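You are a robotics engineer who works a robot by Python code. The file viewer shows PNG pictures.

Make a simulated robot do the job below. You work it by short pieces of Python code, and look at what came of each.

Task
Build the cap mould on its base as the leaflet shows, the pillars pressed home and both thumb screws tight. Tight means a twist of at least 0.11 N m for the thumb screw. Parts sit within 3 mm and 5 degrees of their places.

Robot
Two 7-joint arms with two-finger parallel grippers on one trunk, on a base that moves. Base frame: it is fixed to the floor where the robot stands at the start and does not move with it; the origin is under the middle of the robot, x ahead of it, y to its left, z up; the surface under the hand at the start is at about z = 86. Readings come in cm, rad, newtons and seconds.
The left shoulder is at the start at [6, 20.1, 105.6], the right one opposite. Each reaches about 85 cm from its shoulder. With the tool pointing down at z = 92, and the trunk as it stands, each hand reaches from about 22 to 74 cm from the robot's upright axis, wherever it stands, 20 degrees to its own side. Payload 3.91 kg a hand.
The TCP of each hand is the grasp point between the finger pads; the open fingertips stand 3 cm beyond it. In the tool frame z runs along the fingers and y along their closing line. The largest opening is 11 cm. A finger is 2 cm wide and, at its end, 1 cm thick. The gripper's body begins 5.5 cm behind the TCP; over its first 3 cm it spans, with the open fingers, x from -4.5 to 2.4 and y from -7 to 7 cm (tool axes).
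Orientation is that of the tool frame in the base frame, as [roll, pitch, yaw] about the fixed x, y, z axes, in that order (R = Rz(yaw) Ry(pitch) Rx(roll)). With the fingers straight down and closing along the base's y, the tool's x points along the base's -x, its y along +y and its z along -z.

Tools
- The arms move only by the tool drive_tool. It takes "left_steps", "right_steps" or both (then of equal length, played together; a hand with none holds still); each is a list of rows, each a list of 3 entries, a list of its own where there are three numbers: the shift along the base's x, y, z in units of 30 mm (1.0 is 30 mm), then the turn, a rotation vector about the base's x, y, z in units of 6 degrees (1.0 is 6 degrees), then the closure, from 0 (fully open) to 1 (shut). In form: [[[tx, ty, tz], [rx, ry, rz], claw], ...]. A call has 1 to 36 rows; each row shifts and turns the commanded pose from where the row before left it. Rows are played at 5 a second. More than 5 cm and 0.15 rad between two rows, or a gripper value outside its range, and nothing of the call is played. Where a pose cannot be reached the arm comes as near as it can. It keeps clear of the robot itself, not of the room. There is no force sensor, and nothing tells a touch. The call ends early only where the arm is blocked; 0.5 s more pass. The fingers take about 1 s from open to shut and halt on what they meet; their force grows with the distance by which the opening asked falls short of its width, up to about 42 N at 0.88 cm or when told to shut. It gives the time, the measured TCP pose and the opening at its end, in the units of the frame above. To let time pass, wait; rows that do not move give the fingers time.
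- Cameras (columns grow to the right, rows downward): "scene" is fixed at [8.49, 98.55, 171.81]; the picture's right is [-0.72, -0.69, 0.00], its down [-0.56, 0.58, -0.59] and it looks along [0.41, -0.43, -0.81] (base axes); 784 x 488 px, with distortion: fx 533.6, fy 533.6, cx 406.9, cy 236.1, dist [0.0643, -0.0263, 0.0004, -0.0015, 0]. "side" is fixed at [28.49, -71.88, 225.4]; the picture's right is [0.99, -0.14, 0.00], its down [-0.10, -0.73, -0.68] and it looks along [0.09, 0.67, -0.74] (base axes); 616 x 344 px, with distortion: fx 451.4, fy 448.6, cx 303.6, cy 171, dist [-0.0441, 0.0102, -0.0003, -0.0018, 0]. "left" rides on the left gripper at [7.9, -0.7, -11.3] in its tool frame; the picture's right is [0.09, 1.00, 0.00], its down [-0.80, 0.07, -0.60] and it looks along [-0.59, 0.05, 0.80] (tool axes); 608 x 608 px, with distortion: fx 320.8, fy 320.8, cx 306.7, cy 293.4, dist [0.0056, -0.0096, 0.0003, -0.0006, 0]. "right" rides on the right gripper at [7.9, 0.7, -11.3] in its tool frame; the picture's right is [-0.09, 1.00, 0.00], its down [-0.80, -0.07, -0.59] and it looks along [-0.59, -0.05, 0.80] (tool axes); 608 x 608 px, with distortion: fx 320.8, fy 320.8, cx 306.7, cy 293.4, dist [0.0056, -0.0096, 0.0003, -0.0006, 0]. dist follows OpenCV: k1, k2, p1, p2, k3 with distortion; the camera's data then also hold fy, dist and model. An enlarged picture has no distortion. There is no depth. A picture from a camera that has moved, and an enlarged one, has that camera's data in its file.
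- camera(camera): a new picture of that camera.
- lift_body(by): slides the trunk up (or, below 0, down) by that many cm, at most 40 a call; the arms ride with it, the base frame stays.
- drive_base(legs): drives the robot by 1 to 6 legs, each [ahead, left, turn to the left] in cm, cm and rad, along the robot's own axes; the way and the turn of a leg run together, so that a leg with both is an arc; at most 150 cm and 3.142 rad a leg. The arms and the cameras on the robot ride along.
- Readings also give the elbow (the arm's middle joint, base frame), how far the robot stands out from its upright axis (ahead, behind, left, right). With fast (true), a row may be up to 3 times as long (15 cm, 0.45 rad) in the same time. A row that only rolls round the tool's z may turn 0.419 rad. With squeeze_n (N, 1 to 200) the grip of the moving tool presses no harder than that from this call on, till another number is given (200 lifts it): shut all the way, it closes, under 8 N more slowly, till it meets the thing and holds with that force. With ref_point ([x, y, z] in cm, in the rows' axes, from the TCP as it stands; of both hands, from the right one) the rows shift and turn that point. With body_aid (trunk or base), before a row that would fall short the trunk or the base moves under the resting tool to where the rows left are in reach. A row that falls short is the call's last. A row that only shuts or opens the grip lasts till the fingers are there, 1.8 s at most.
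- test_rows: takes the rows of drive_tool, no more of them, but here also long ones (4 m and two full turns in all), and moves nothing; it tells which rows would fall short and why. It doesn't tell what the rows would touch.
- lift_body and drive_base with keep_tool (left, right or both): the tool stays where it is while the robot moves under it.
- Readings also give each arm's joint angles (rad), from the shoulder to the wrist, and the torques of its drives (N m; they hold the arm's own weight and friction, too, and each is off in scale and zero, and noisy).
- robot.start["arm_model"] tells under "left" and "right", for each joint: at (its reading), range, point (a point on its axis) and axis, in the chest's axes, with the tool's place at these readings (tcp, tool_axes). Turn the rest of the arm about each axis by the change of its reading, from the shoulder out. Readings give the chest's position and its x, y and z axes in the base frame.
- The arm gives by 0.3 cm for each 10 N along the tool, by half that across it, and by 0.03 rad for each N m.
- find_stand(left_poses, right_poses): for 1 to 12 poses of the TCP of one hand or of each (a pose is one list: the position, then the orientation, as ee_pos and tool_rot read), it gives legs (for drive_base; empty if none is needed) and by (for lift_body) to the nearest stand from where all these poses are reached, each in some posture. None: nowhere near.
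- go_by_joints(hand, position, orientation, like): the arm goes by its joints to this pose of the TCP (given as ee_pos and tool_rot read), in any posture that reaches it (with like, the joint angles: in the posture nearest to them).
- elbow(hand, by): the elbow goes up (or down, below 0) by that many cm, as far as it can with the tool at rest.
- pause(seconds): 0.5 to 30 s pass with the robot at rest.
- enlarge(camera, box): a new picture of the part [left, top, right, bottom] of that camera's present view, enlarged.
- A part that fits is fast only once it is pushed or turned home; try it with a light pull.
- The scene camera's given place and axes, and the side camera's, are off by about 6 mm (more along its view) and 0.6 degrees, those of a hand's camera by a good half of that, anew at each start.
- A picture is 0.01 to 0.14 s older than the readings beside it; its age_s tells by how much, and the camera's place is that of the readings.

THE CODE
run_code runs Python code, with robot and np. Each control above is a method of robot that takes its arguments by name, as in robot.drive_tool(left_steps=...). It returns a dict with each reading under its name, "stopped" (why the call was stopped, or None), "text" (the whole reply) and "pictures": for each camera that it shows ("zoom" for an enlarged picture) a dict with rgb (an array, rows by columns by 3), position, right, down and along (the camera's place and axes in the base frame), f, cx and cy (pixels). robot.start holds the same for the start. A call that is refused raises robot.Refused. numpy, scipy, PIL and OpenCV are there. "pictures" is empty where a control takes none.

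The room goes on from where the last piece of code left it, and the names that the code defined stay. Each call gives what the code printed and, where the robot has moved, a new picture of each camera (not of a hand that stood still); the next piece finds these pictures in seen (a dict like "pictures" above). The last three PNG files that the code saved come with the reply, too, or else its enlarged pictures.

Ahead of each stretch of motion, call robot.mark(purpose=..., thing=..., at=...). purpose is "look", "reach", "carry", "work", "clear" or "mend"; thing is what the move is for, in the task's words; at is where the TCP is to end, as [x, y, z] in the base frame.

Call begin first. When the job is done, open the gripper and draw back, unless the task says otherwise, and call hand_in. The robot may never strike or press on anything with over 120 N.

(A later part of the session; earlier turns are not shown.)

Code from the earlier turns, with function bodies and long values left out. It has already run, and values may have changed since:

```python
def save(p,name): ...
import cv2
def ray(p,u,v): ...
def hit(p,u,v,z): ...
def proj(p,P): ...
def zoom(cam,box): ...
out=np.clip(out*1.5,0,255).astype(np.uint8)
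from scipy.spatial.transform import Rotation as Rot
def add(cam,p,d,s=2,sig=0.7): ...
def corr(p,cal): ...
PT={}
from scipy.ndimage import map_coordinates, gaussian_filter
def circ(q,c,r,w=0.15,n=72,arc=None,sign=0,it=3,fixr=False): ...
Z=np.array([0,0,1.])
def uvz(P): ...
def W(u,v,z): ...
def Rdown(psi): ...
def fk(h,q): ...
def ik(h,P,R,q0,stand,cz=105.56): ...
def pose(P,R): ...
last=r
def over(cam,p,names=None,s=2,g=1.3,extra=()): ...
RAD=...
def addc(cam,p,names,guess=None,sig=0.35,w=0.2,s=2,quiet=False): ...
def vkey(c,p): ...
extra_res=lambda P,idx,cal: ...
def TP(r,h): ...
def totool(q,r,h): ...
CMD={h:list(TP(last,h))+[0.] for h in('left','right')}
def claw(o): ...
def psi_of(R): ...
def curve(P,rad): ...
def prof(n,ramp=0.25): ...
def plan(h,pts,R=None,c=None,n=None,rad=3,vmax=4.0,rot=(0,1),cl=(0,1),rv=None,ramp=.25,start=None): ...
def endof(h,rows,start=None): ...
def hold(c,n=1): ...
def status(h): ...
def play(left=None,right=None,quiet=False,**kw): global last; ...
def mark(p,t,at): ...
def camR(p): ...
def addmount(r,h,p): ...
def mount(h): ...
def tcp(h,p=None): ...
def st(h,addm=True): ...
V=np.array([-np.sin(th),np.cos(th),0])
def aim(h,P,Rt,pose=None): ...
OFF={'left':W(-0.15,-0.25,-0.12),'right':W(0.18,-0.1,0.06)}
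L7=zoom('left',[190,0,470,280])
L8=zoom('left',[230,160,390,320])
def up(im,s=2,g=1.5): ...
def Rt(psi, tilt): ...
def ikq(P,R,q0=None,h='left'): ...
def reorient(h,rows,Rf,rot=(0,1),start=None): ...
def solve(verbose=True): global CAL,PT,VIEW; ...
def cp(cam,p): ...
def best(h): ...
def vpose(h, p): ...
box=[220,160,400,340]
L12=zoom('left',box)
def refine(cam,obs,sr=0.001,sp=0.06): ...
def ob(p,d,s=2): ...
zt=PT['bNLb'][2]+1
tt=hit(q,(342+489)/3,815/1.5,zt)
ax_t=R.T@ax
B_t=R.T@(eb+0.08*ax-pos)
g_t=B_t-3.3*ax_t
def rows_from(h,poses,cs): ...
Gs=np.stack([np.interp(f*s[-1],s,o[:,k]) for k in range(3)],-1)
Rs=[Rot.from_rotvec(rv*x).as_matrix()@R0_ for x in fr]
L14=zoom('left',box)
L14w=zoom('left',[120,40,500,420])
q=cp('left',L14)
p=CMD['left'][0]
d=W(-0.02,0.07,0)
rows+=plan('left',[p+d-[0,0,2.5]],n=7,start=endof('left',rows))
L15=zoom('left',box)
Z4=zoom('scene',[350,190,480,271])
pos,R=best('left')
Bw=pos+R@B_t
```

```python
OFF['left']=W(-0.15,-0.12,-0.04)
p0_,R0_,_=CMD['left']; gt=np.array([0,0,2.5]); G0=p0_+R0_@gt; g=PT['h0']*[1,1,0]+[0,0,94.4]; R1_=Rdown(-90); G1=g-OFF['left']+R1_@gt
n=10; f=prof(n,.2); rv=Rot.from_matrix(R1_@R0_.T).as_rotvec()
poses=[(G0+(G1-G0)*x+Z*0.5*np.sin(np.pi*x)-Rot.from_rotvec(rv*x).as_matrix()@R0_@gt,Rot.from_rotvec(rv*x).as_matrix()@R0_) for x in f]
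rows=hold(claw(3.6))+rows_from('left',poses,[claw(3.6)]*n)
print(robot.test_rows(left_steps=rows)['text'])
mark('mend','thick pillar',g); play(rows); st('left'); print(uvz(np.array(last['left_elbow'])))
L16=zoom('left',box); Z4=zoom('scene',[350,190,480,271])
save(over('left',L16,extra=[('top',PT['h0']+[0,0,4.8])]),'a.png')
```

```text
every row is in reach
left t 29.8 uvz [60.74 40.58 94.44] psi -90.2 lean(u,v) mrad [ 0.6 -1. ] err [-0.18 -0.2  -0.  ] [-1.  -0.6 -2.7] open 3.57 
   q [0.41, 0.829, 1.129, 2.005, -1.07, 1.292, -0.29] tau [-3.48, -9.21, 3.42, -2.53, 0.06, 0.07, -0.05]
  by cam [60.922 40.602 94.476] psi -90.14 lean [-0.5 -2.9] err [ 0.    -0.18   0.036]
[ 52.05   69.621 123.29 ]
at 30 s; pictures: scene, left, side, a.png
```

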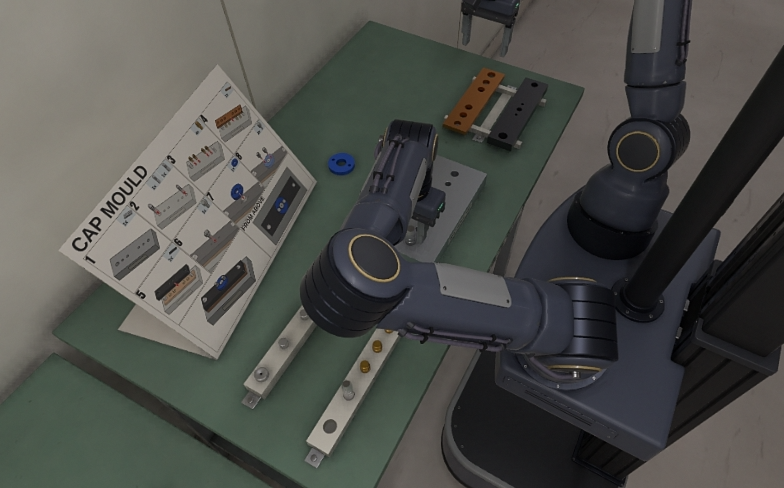

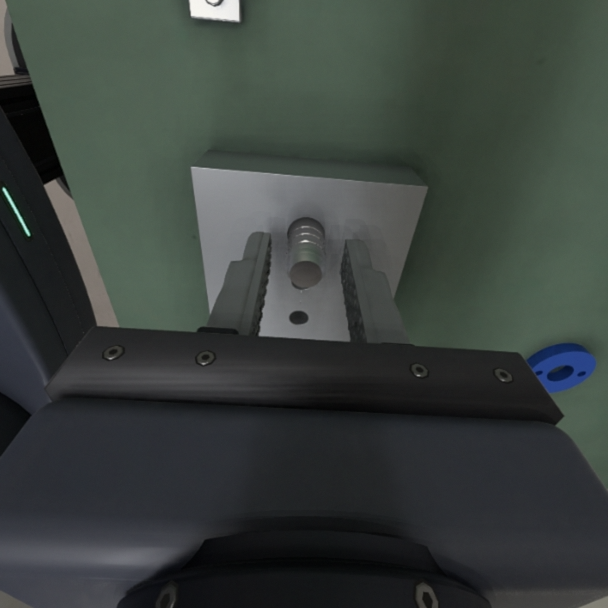

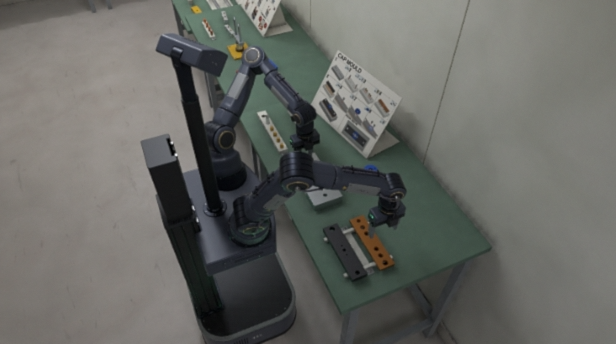

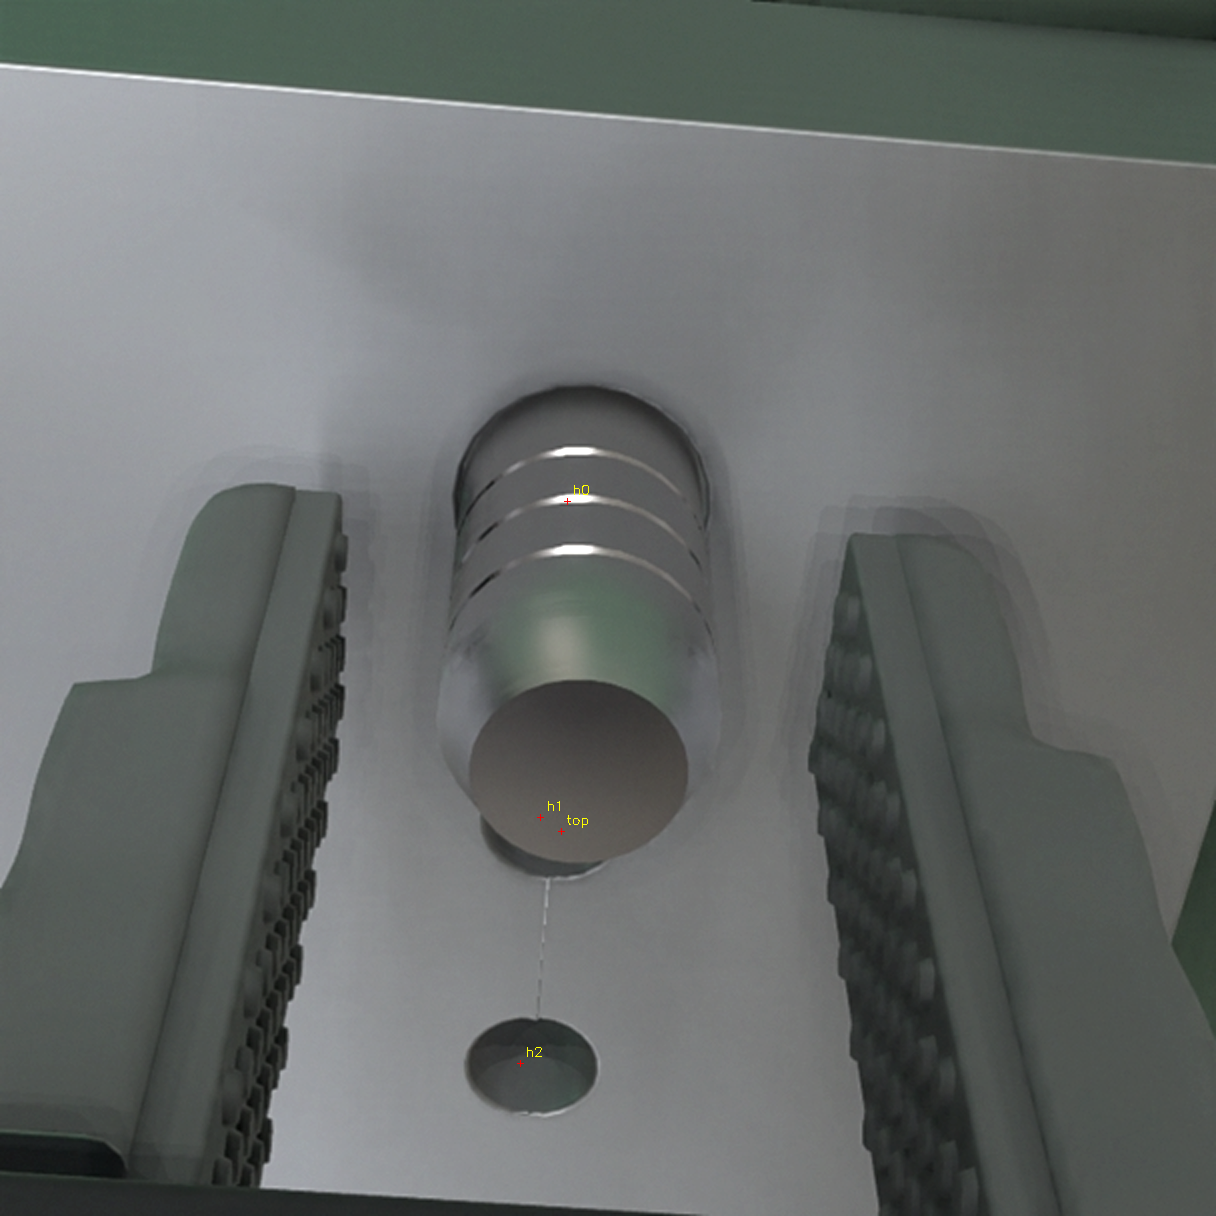

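```python
L16w=zoom('left',[170,110,450,390]); save(over('left',L16w),'a.png')
def oc(cam,p,n,r=None,w=.2,P=None,arc=None):
    q=cp(cam,p); P=PT[n] if P is None else P; c,rr,e=circ(q,P,r or RAD[n],w=w,arc=arc); u,v=proj(q,c); return [(p,P,u,v)]
def corner(cam,p,n,nb,L=1.5,w=.2):
    """corner n of a level face, from its two edges toward neighbours nb"""
    q=cp(cam,p); im=gaussian_filter(q['rgb'].astype(float),(0.8,0.8,0)); P=PT[n]; ls=[]
    for m in nb:
        d=PT[m]-P; d[2]=0; d/=np.linalg.norm(d); nn=np.cross(Z,d); s=np.linspace(.3,.3+L,25); t=np.linspace(-w,w,81)
        uv=proj(q,P+s[:,None,None]*d+t[None,:,None]*nn)
        v=np.stack([map_coordinates(im[...,j],[uv[...,1],uv[...,0]],order=1,mode='nearest') for j in range(3)],-1)
        g=np.linalg.norm(np.gradient(v,axis=1),axis=-1); ls.append(nn*np.median(t[g[:,2:-2].argmax(1)+2]))
    u,v=proj(q,P+ls[0]+ls[1]); return [(p,P,u,v)]
refine('left',oc('left',L16,'h2')+corner('left',L16w,'bNL',['bFL','bNR'])+corner('left',L16w,'bFL',['bNL','bFR']))
def height(cam,p,base,h0,r):
    q=cp(cam,p); c,rr,e=circ(q,base+[0,0,h0],r,w=.25); o=q['position']; d=c-o
    t=((base-o)[:2]@d[:2])/(d[:2]@d[:2]); X=o+t*d; print('height',round(X[2]-base[2],3),'side',uvz(X-base)[:2],'r',round(rr*t,3),'e',round(e,3)); return X[2]-base[2]
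height('left',L16,PT['h0'],4.2,.75); print(uvz(vpose('left',L16)[0]))
```

```text
view [-0.122 -0.031  0.066] [ 0.2 -0.3 -0.4] res [ 1.2 -0.3 -0.5 -0.2 -0.8  0.5]
height 4.07 side [-0.014 -0.001] r 0.743 e 0.003
[60.798 40.579 94.403]
at 30 s; pictures: a.png
```

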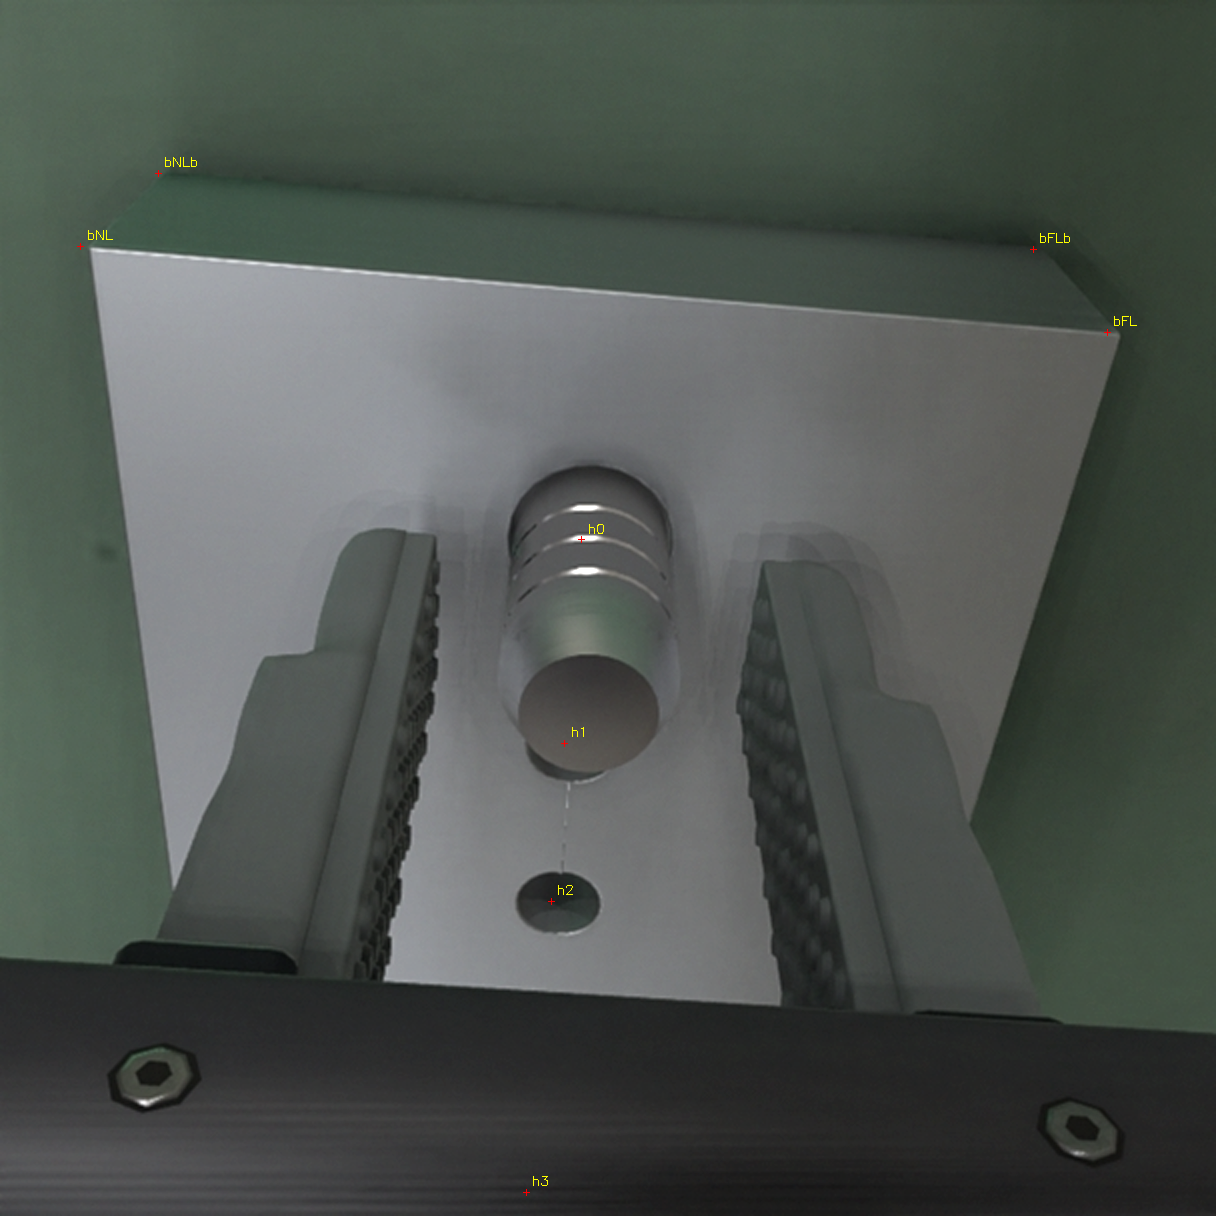

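```python
p=CMD['left'][0]
mark('work','thick pillar',PT['h0']+[0,0,4.2])
rows=plan('left',[p+W(-0.02,0.06,-0.4)],c=claw(2.6),n=2)+hold(1.0)
play(rows); L17=zoom('left',box); tau0=np.array(last['left_joint torques'])
p=CMD['left'][0]; play(plan('left',[p-[0,0,1.3]],n=5)); st('left',False)
def force(h,t0):
    q=np.array(last[h+'_joint angles']); P,R,pts,axs=fk(h,q); Jm=np.array([np.r_[np.cross(a_,(P-p_)/100),a_] for p_,a_ in zip(pts,axs)])
    dt=np.array(last[h+'_joint torques'])-t0; wt=np.array([1,1,1,1,3,3,3])
    A_=np.vstack([Jm*wt[:,None],np.c_[np.zeros((3,3)),np.eye(3)*0.5]]); w=np.linalg.lstsq(A_,np.r_[dt*wt,0,0,0],rcond=None)[0]; print('  force on thing (ahead,left,up)',w[:3].round(1),'moment',w[3:].round(2)); return w
force('left',tau0)
L18=zoom('left',box); L18w=zoom('left',[170,110,450,390])
refine('left',oc('left',L18w,'h2')+corner('left',L18w,'bNL',['bFL','bNR'])+corner('left',L18w,'bFL',['bNL','bFR']))
height('left',L18,PT['h0'],3.9,.75)
save(np.hstack([up(L17['rgb'],1.5,1.3),up(L18['rgb'],1.5,1.3)]),'a.png')
```

```text
left t 31.0 uvz [60.8  40.73 94.07] psi -90.2 lean(u,v) mrad [-1.6  1. ] err [-0.1  -0.11  0.03] [ 1.   1.6 -2.7] open 1.86 
   q [0.407, 0.836, 1.117, 2.007, -1.079, 1.286, -0.286] tau [-3.76, -9.41, 4.18, -2.79, -0.09, -0.74, -0.01]
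left t 32.2 uvz [60.77 40.73 94.06] psi -90.2 lean(u,v) mrad [ 0.6 -0. ] err [-0.13 -0.11  1.32] [-0.  -0.6 -2.7] open 1.91 
   q [0.405, 0.838, 1.112, 2.005, -1.082, 1.283, -0.288] tau [-2.05, -3.08, -1.32, 1.01, -0.18, -1.72, 0.02]
  by cam [60.77  40.582 93.95 ] psi -90.21 lean [-0.  -0.8] err [-0.132 -0.26   1.21 ]
  force on thing (ahead,left,up) [ -0.7  -3.5 -27.5] moment [-0.17 -0.52  0.03]
view [-0.014 -0.058 -0.011] [ 0.3  0.1 -0.3] res [ 1.3 -0.  -0.4 -0.3 -0.4  0.1]
height 4.046 side [-0.009 -0.001] r 0.745 e 0.004
at 32 s; pictures: scene, left, side, a.png
```

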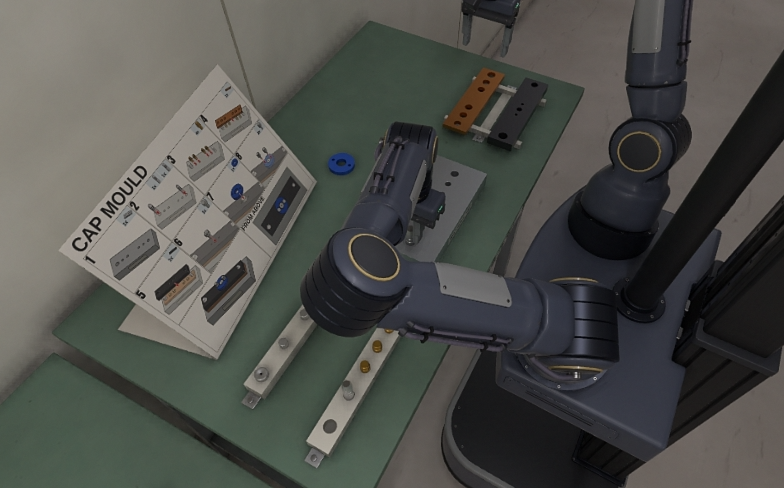

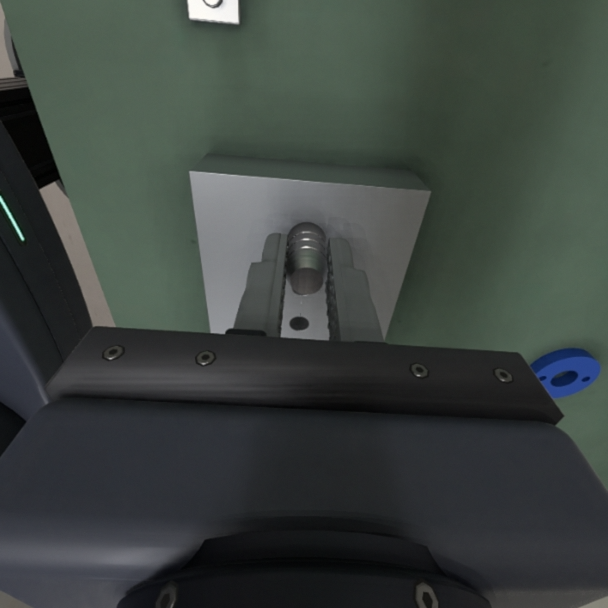

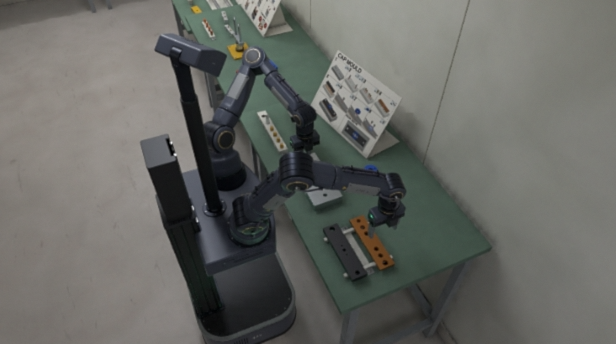

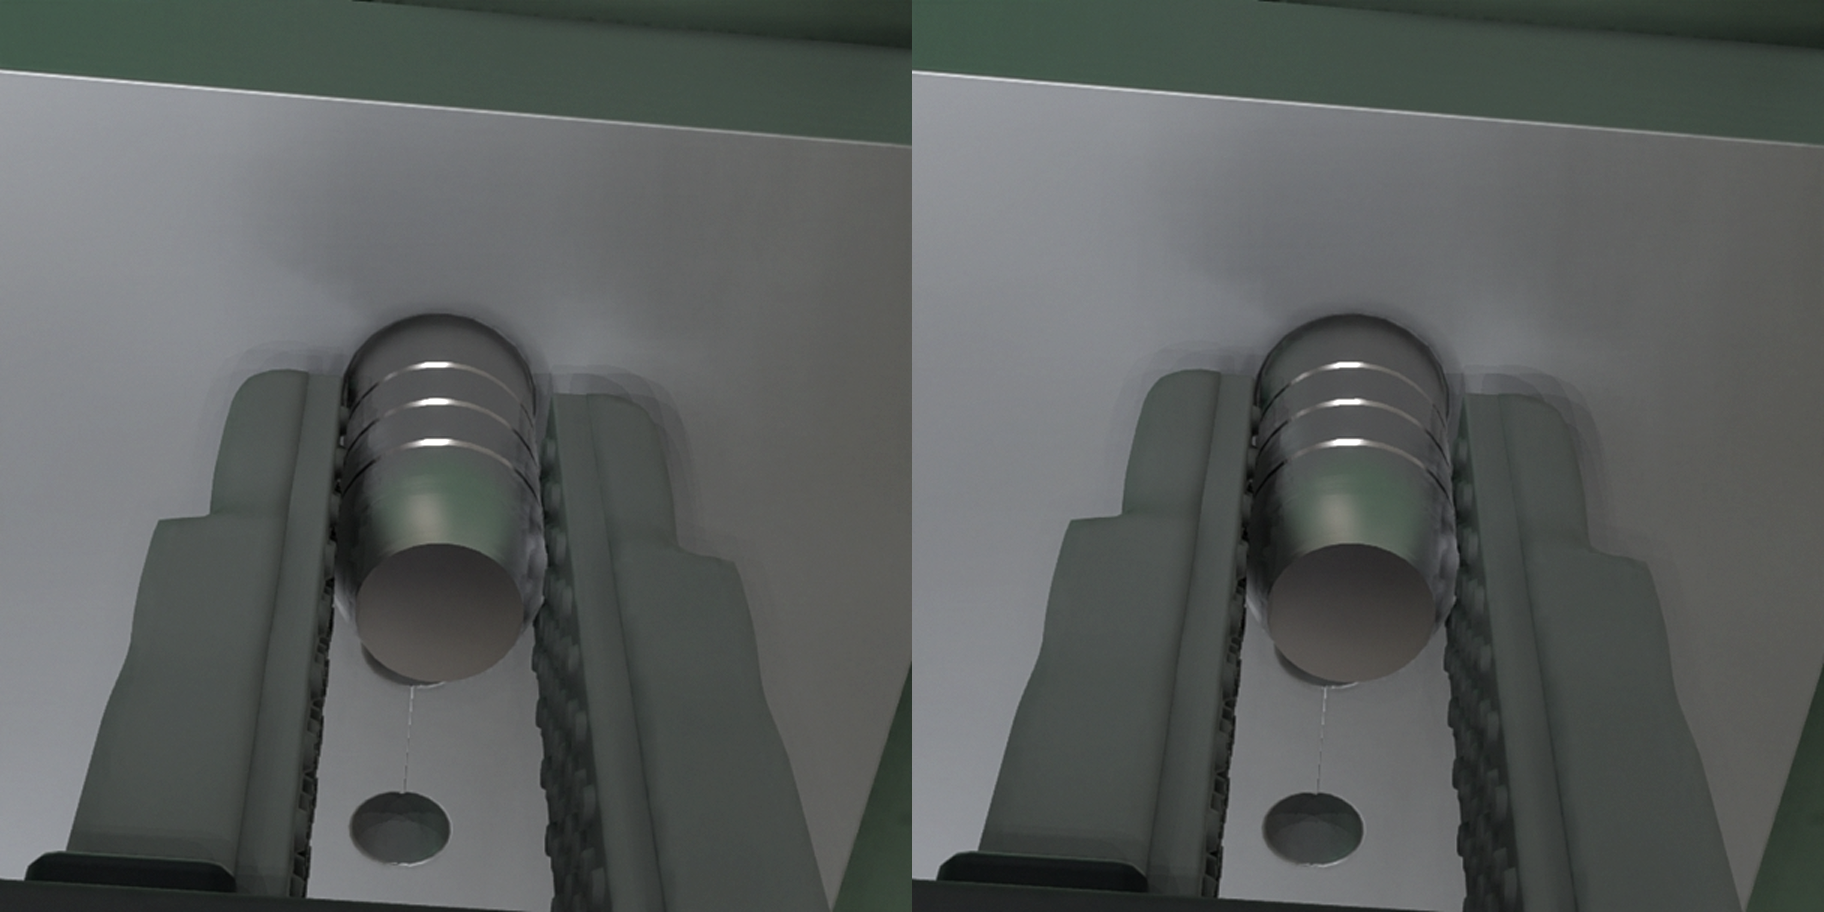

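```python
q=cp('left',L8)
for r_ in (1.03,):
    for u,v in ((580,432),(500,395),(660,395)):
        d=ray(q,u/2,v/2); o=q['position']; b=(o-PT['h0'])[:2]; A_=d[:2]@d[:2]; B_=2*b@d[:2]; t=(-B_+np.sqrt(B_*B_-4*A_*(b@b-r_*r_)))/(2*A_); print(uvz(o+t*d-PT['h0']))
q=cp('left',L7)
for u,v in ((521,735),(543,499)):
    h=PT['h1'] if v>600 else PT['h2']
    d=ray(q,u/2,v/2); o=q['position']; b=(o-h)[:2]; A_=d[:2]@d[:2]; B_=2*b@d[:2]; t=(-B_+np.sqrt(B_*B_-4*A_*(b@b-.63**2)))/(2*A_); print(uvz(o+t*d-h))
q=cp('left',L12); 
print([round(np.linalg.norm(hit(q,u/1.5,v/1.5,zt)-tt),2) for u,v in((439,522),(433,602),(426,685))])
a=cv2.resize(out[265:365,1075:1145],None,fx=8,fy=8,interpolation=cv2.INTER_CUBIC); b=cv2.resize(out[245:345,595:665],None,fx=8,fy=8,interpolation=cv2.INTER_CUBIC); c=cv2.resize(out[275:375,595:665],None,fx=8,fy=8,interpolation=cv2.INTER_CUBIC)
save(np.hstack([a,b,c]),'a.png')
```

```text
[-0.088  1.026 -2.495]
[ 0.682  0.771 -2.605]
[-0.805  0.643 -2.595]
[-0.05   0.628 -1.605]
[-0.076  0.625 -1.677]
[np.float64(2.99), np.float64(2.19), np.float64(1.34)]
at 32 s; pictures: a.png
```

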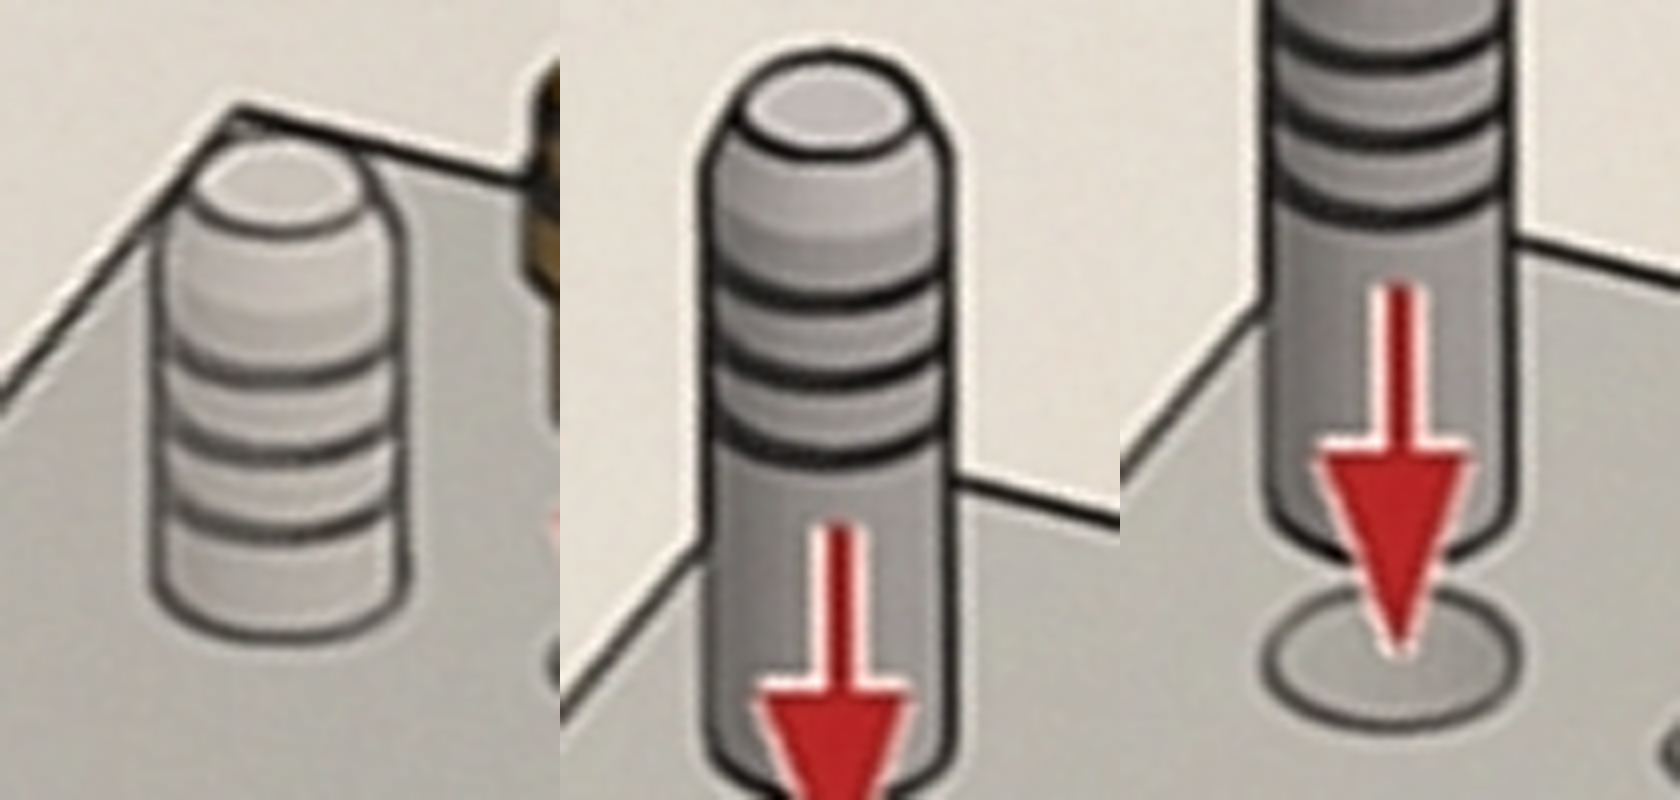

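```python
mark('work','thick pillar',PT['h0']+[0,0,4.5])
p=CMD['left'][0]; play(plan('left',[p+[0,0,1.3+0.35]],n=4)); st('left',False); force('left',tau0)
def pillarh(n,r,nb):
    a=zoom('left',box); b=zoom('left',[150,90,470,410])
    refine('left',nb(b)); height('left',a,PT[n],4.0,r); return a,b
nbL=lambda b:oc('left',b,'h2')+corner('left',b,'bNL',['bFL','bNR'])+corner('left',b,'bFL',['bNL','bFR'])
a,b=pillarh('h0',.75,nbL); save(np.hstack([up(L18['rgb'],1.5,1.3),up(a['rgb'],1.5,1.3)]),'a.png')
```

```text
left t 33.3 uvz [60.78 40.74 94.05] psi -90.2 lean(u,v) mrad [ 0.6 -1. ] err [-0.12 -0.11 -0.34] [-1.  -0.6 -2.7] open 1.92 
   q [0.407, 0.827, 1.114, 2.012, -1.073, 1.278, -0.29] tau [-3.66, -11.71, 4.55, -4.03, -0.47, 0.39, -0.03]
  by cam [60.78  40.587 93.942] psi -90.22 lean [-1.4 -2.4] err [-0.121 -0.255 -0.448]
  force on thing (ahead,left,up) [1.6 2.9 7.4] moment [ 0.59  0.27 -0.02]
view [-0.017 -0.062 -0.013] [ 0.3  0.1 -0.3] res [ 1.2 -0.2 -0.5 -0.2 -0.4  0.1]
height 4.037 side [-0.004 -0.   ] r 0.746 e 0.004
at 33 s; pictures: scene, side, a.png
```

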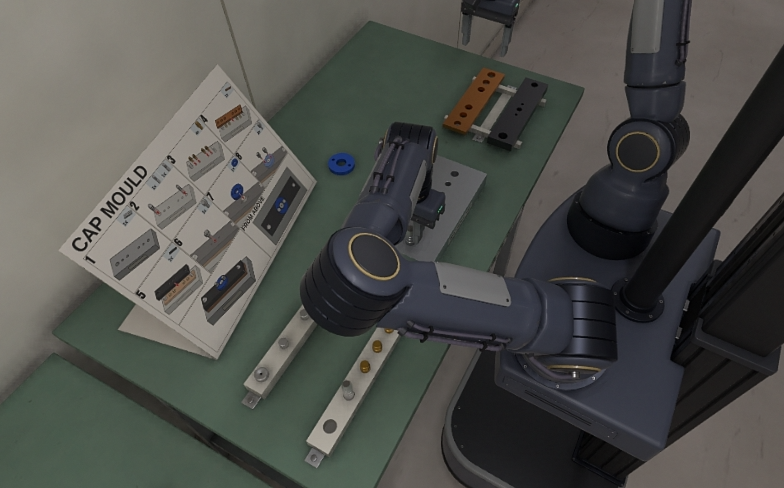

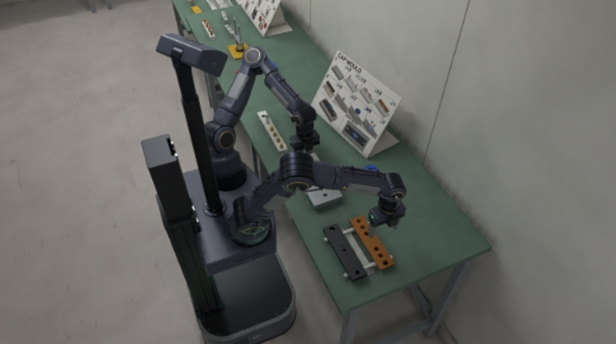

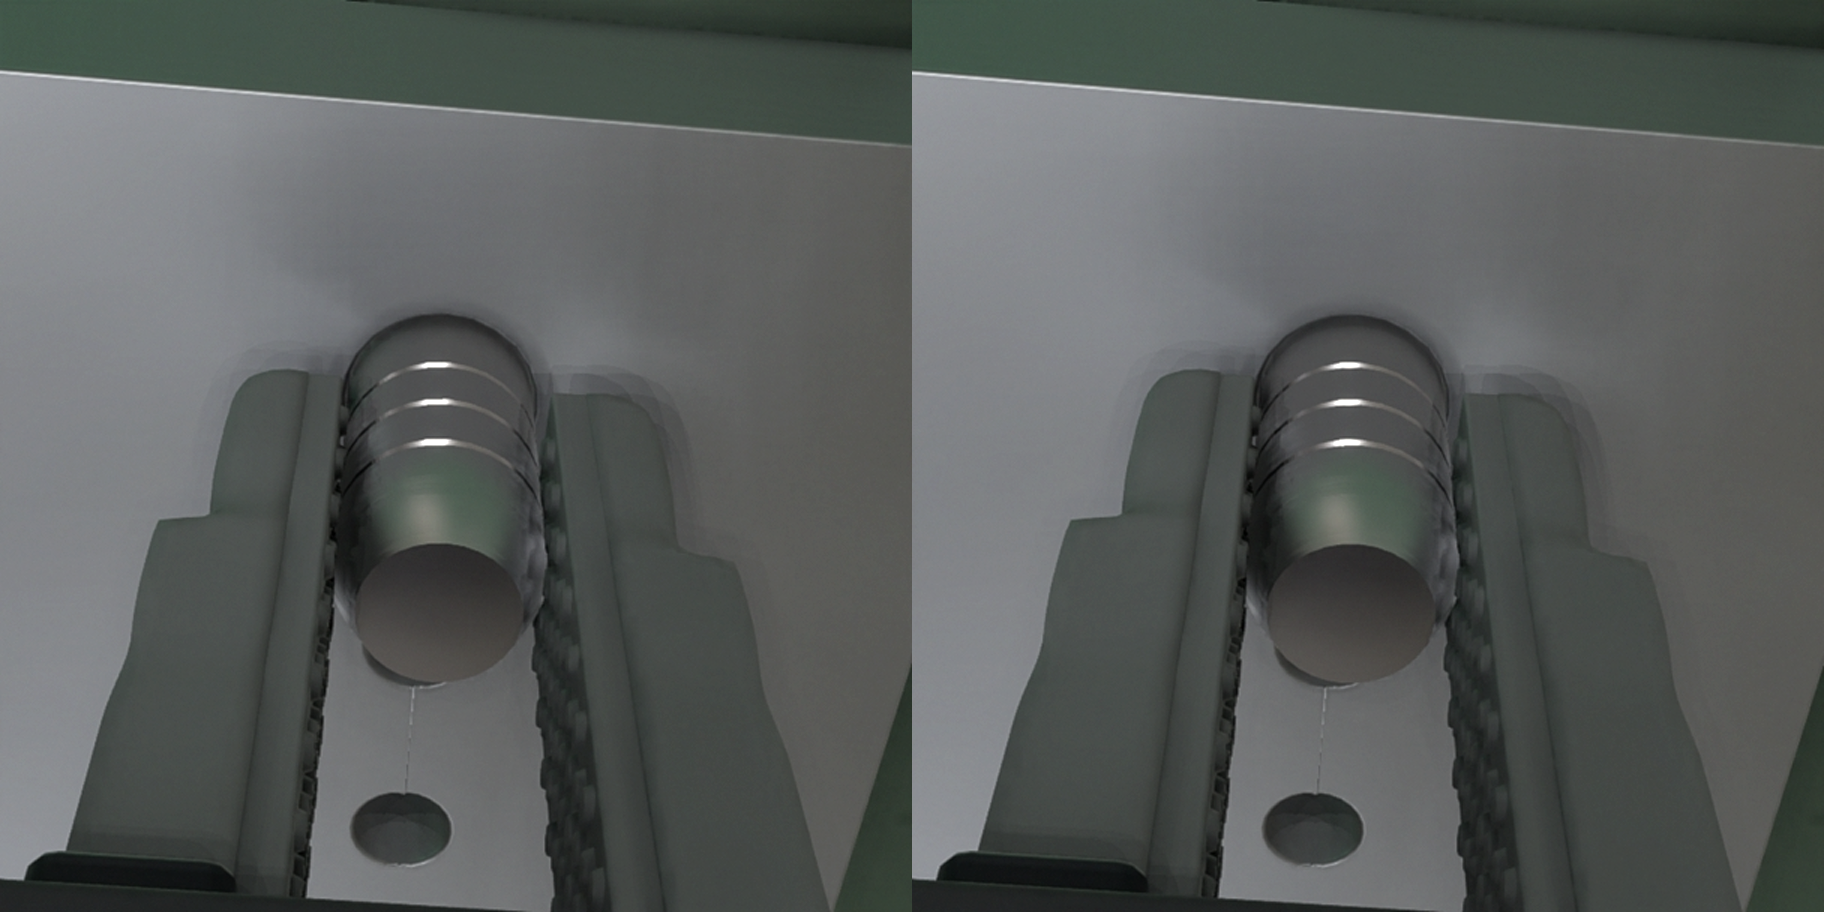

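```python
OFF['left']=W(-0.12,-0.18,-0.03)
mark('clear','thick pillar',PT['h0']+[0,0,4.5])
p=CMD['left'][0]; rows=plan('left',[p-[0,0,.35]],n=1)+hold(claw(3.2)); play(rows,quiet=True)
g=PT['p1']*[1,1,0]+[0,0,92.9]; t=g-OFF['left']; p=CMD['left'][0]
mark('reach','thin pillar',g)
play(plan('left',[p+[0,0,6],t+[0,0,7],t],Rdown(-90),rad=[(3,5),(6,3)])); st('left'); print(uvz(g))
a=zoom('left',[150,90,470,410]); save(over('left',a),'a.png')
```

```text
left t 37.5 uvz [55.81 70.92 92.67] psi -90.3 lean(u,v) mrad [-1.6 -3. ] err [-0.11 -0.11 -0.26] [-3.   1.6 -4.7] open 3.2 
   q [1.637, 0.745, 1.562, 2.068, -1.155, 1.321, -1.178] tau [-1.01, -9.4, 3.86, -1.97, -0.06, -0.06, 0.04]
  by cam [55.891 71.015 92.794] psi -90.23 lean [-1.6 -2.5] err [-0.035 -0.022 -0.136]
[55.806 70.857 92.9  ]
at 38 s; pictures: scene, left, side, a.png
```

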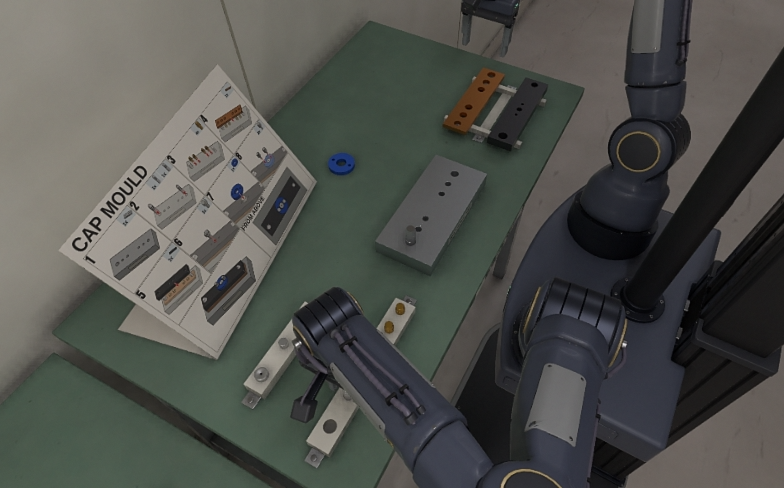

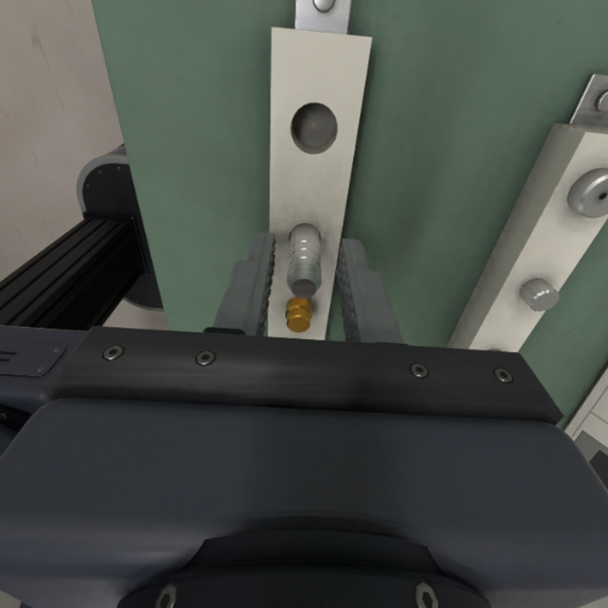

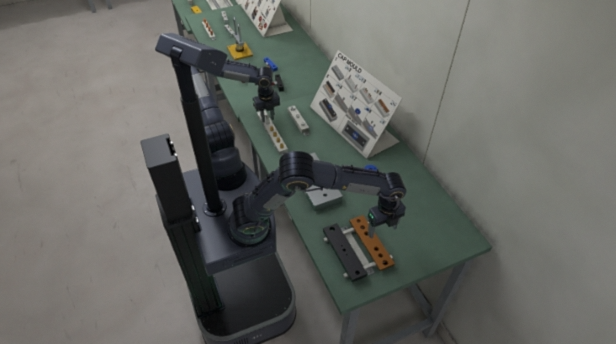

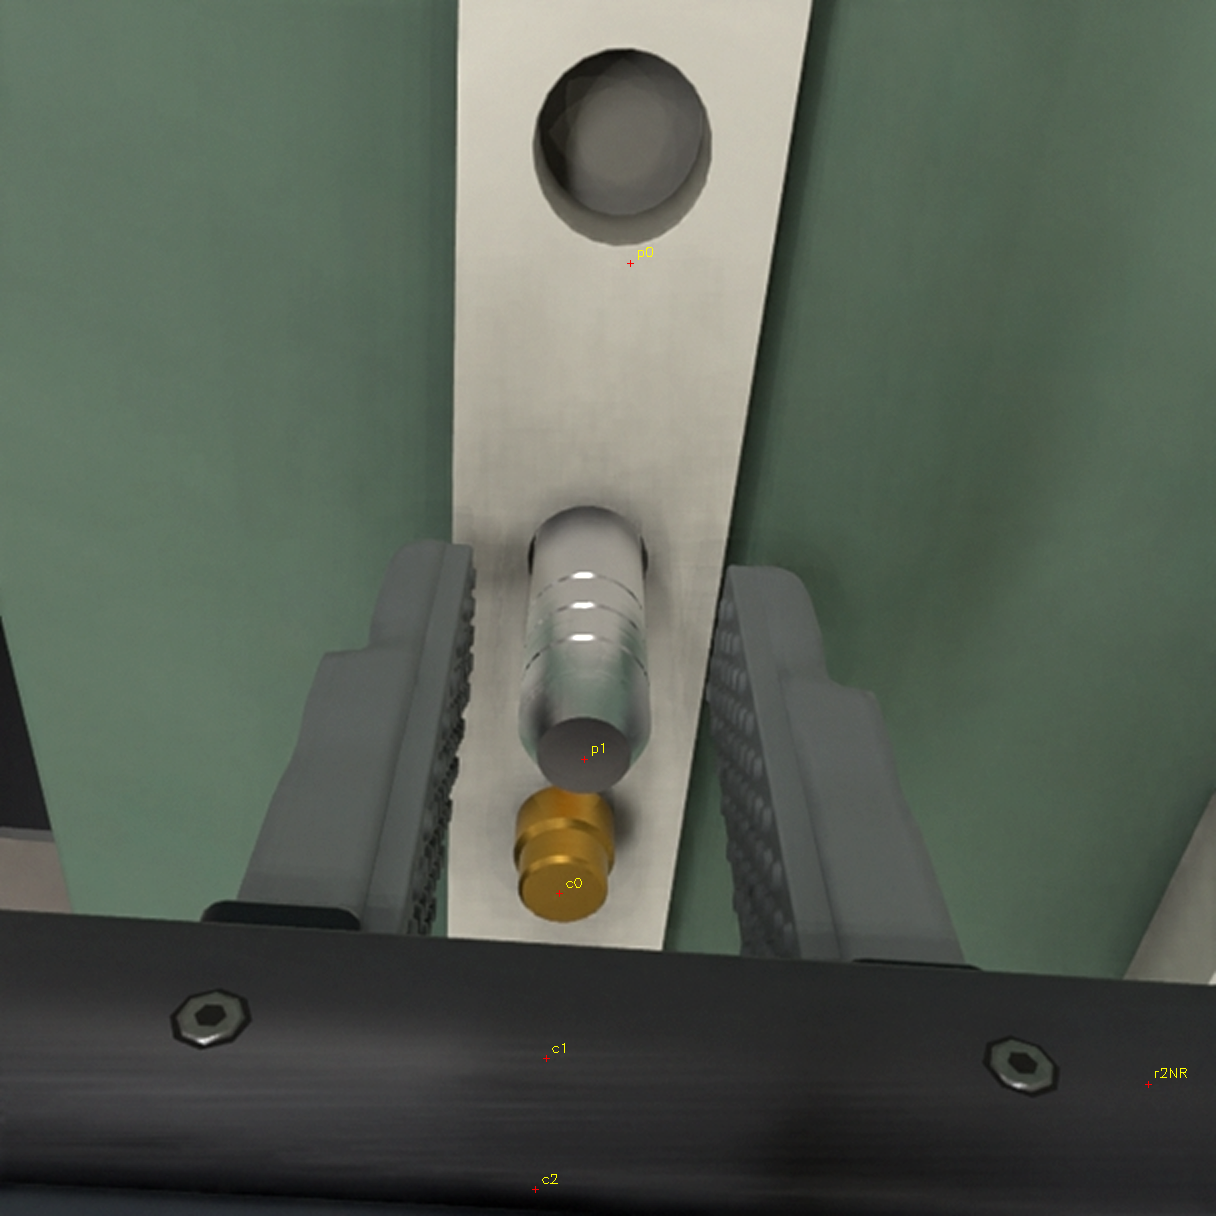

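```python
p=CMD['left'][0]
mark('reach','thin pillar',g)
play(plan('left',[p+W(-0.05,-0.1,0.1)],c=claw(2.6),n=1)+hold(1.0)); st('left')
La=zoom('left',box); Law=zoom('left',[200,10,440,250])
refine('left',corner('left',Law,'r1NL',['r1FL','r1NR'])+corner('left',Law,'r1FL',['r1NL','r1FR'])+oc('left',La,'c0',r=.62))
pos,R=vpose('left',La); c,rr,e=circ(cp('left',La),PT['p1'],.54); top_t=R.T@(c-pos); print(top_t,rr,e)
if last['left_opening']>1.3:
    hv=PT['h5']+[0,0,0.7+6.6+top_t[2]]; t=hv-OFF['left']; p=CMD['left'][0]
    mark('carry','thin pillar',hv)
    play(plan('left',[p+[0,0,9.5],t*[1,1,0]+[0,0,p[2]+9.5],t],rad=[(5,8),(8,3.5)],vmax=3.6)); st('left')
    Lb=zoom('left',box); Lbw=zoom('left',[150,0,470,320]); save(np.hstack([up(La['rgb'],1.5,1.3),up(Lb['rgb'],1.5,1.3)]),'a.png'); save(over('left',Lbw),'b.png')
```

```text
left t 38.4 uvz [55.81 70.78 92.89] psi -90.2 lean(u,v) mrad [-1.6 -3. ] err [-0.07 -0.15 -0.14] [-3.   1.6 -2.7] open 1.47 
   q [1.637, 0.742, 1.566, 2.068, -1.15, 1.323, -1.176] tau [-1.48, -9.08, 3.82, -2.36, -0.06, 0.04, -0.01]
  by cam [55.822 70.79  92.926] psi -90.15 lean [-3.6 -4.4] err [-0.055 -0.147 -0.104]
view [ 0.036 -0.041 -0.017] [ 0.2 -0.2  1.3] res [ 0.6  2.   0.6 -2.1 -2.4 -0.1]
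[0.009 0.028 0.055] 0.5503298943651271 0.0034597988345622666
left t 43.9 uvz [60.86 21.35 96.8 ] psi -90.2 lean(u,v) mrad [-1.6 -1. ] err [-0.03  0.11 -0.14] [-1.   1.6 -2.7] open 1.47 
   q [-0.218, 1.061, 0.949, 1.571, -1.011, 1.382, -0.096] tau [-3.78, -12.15, 4.14, -2.74, 0.04, 0.04, -0.05]
  by cam [60.924 21.221 96.973] psi -90.21 lean [-2.3 -2.5] err [ 0.041 -0.017  0.038]
at 44 s; pictures: scene, left, side, a.png, b.png
```

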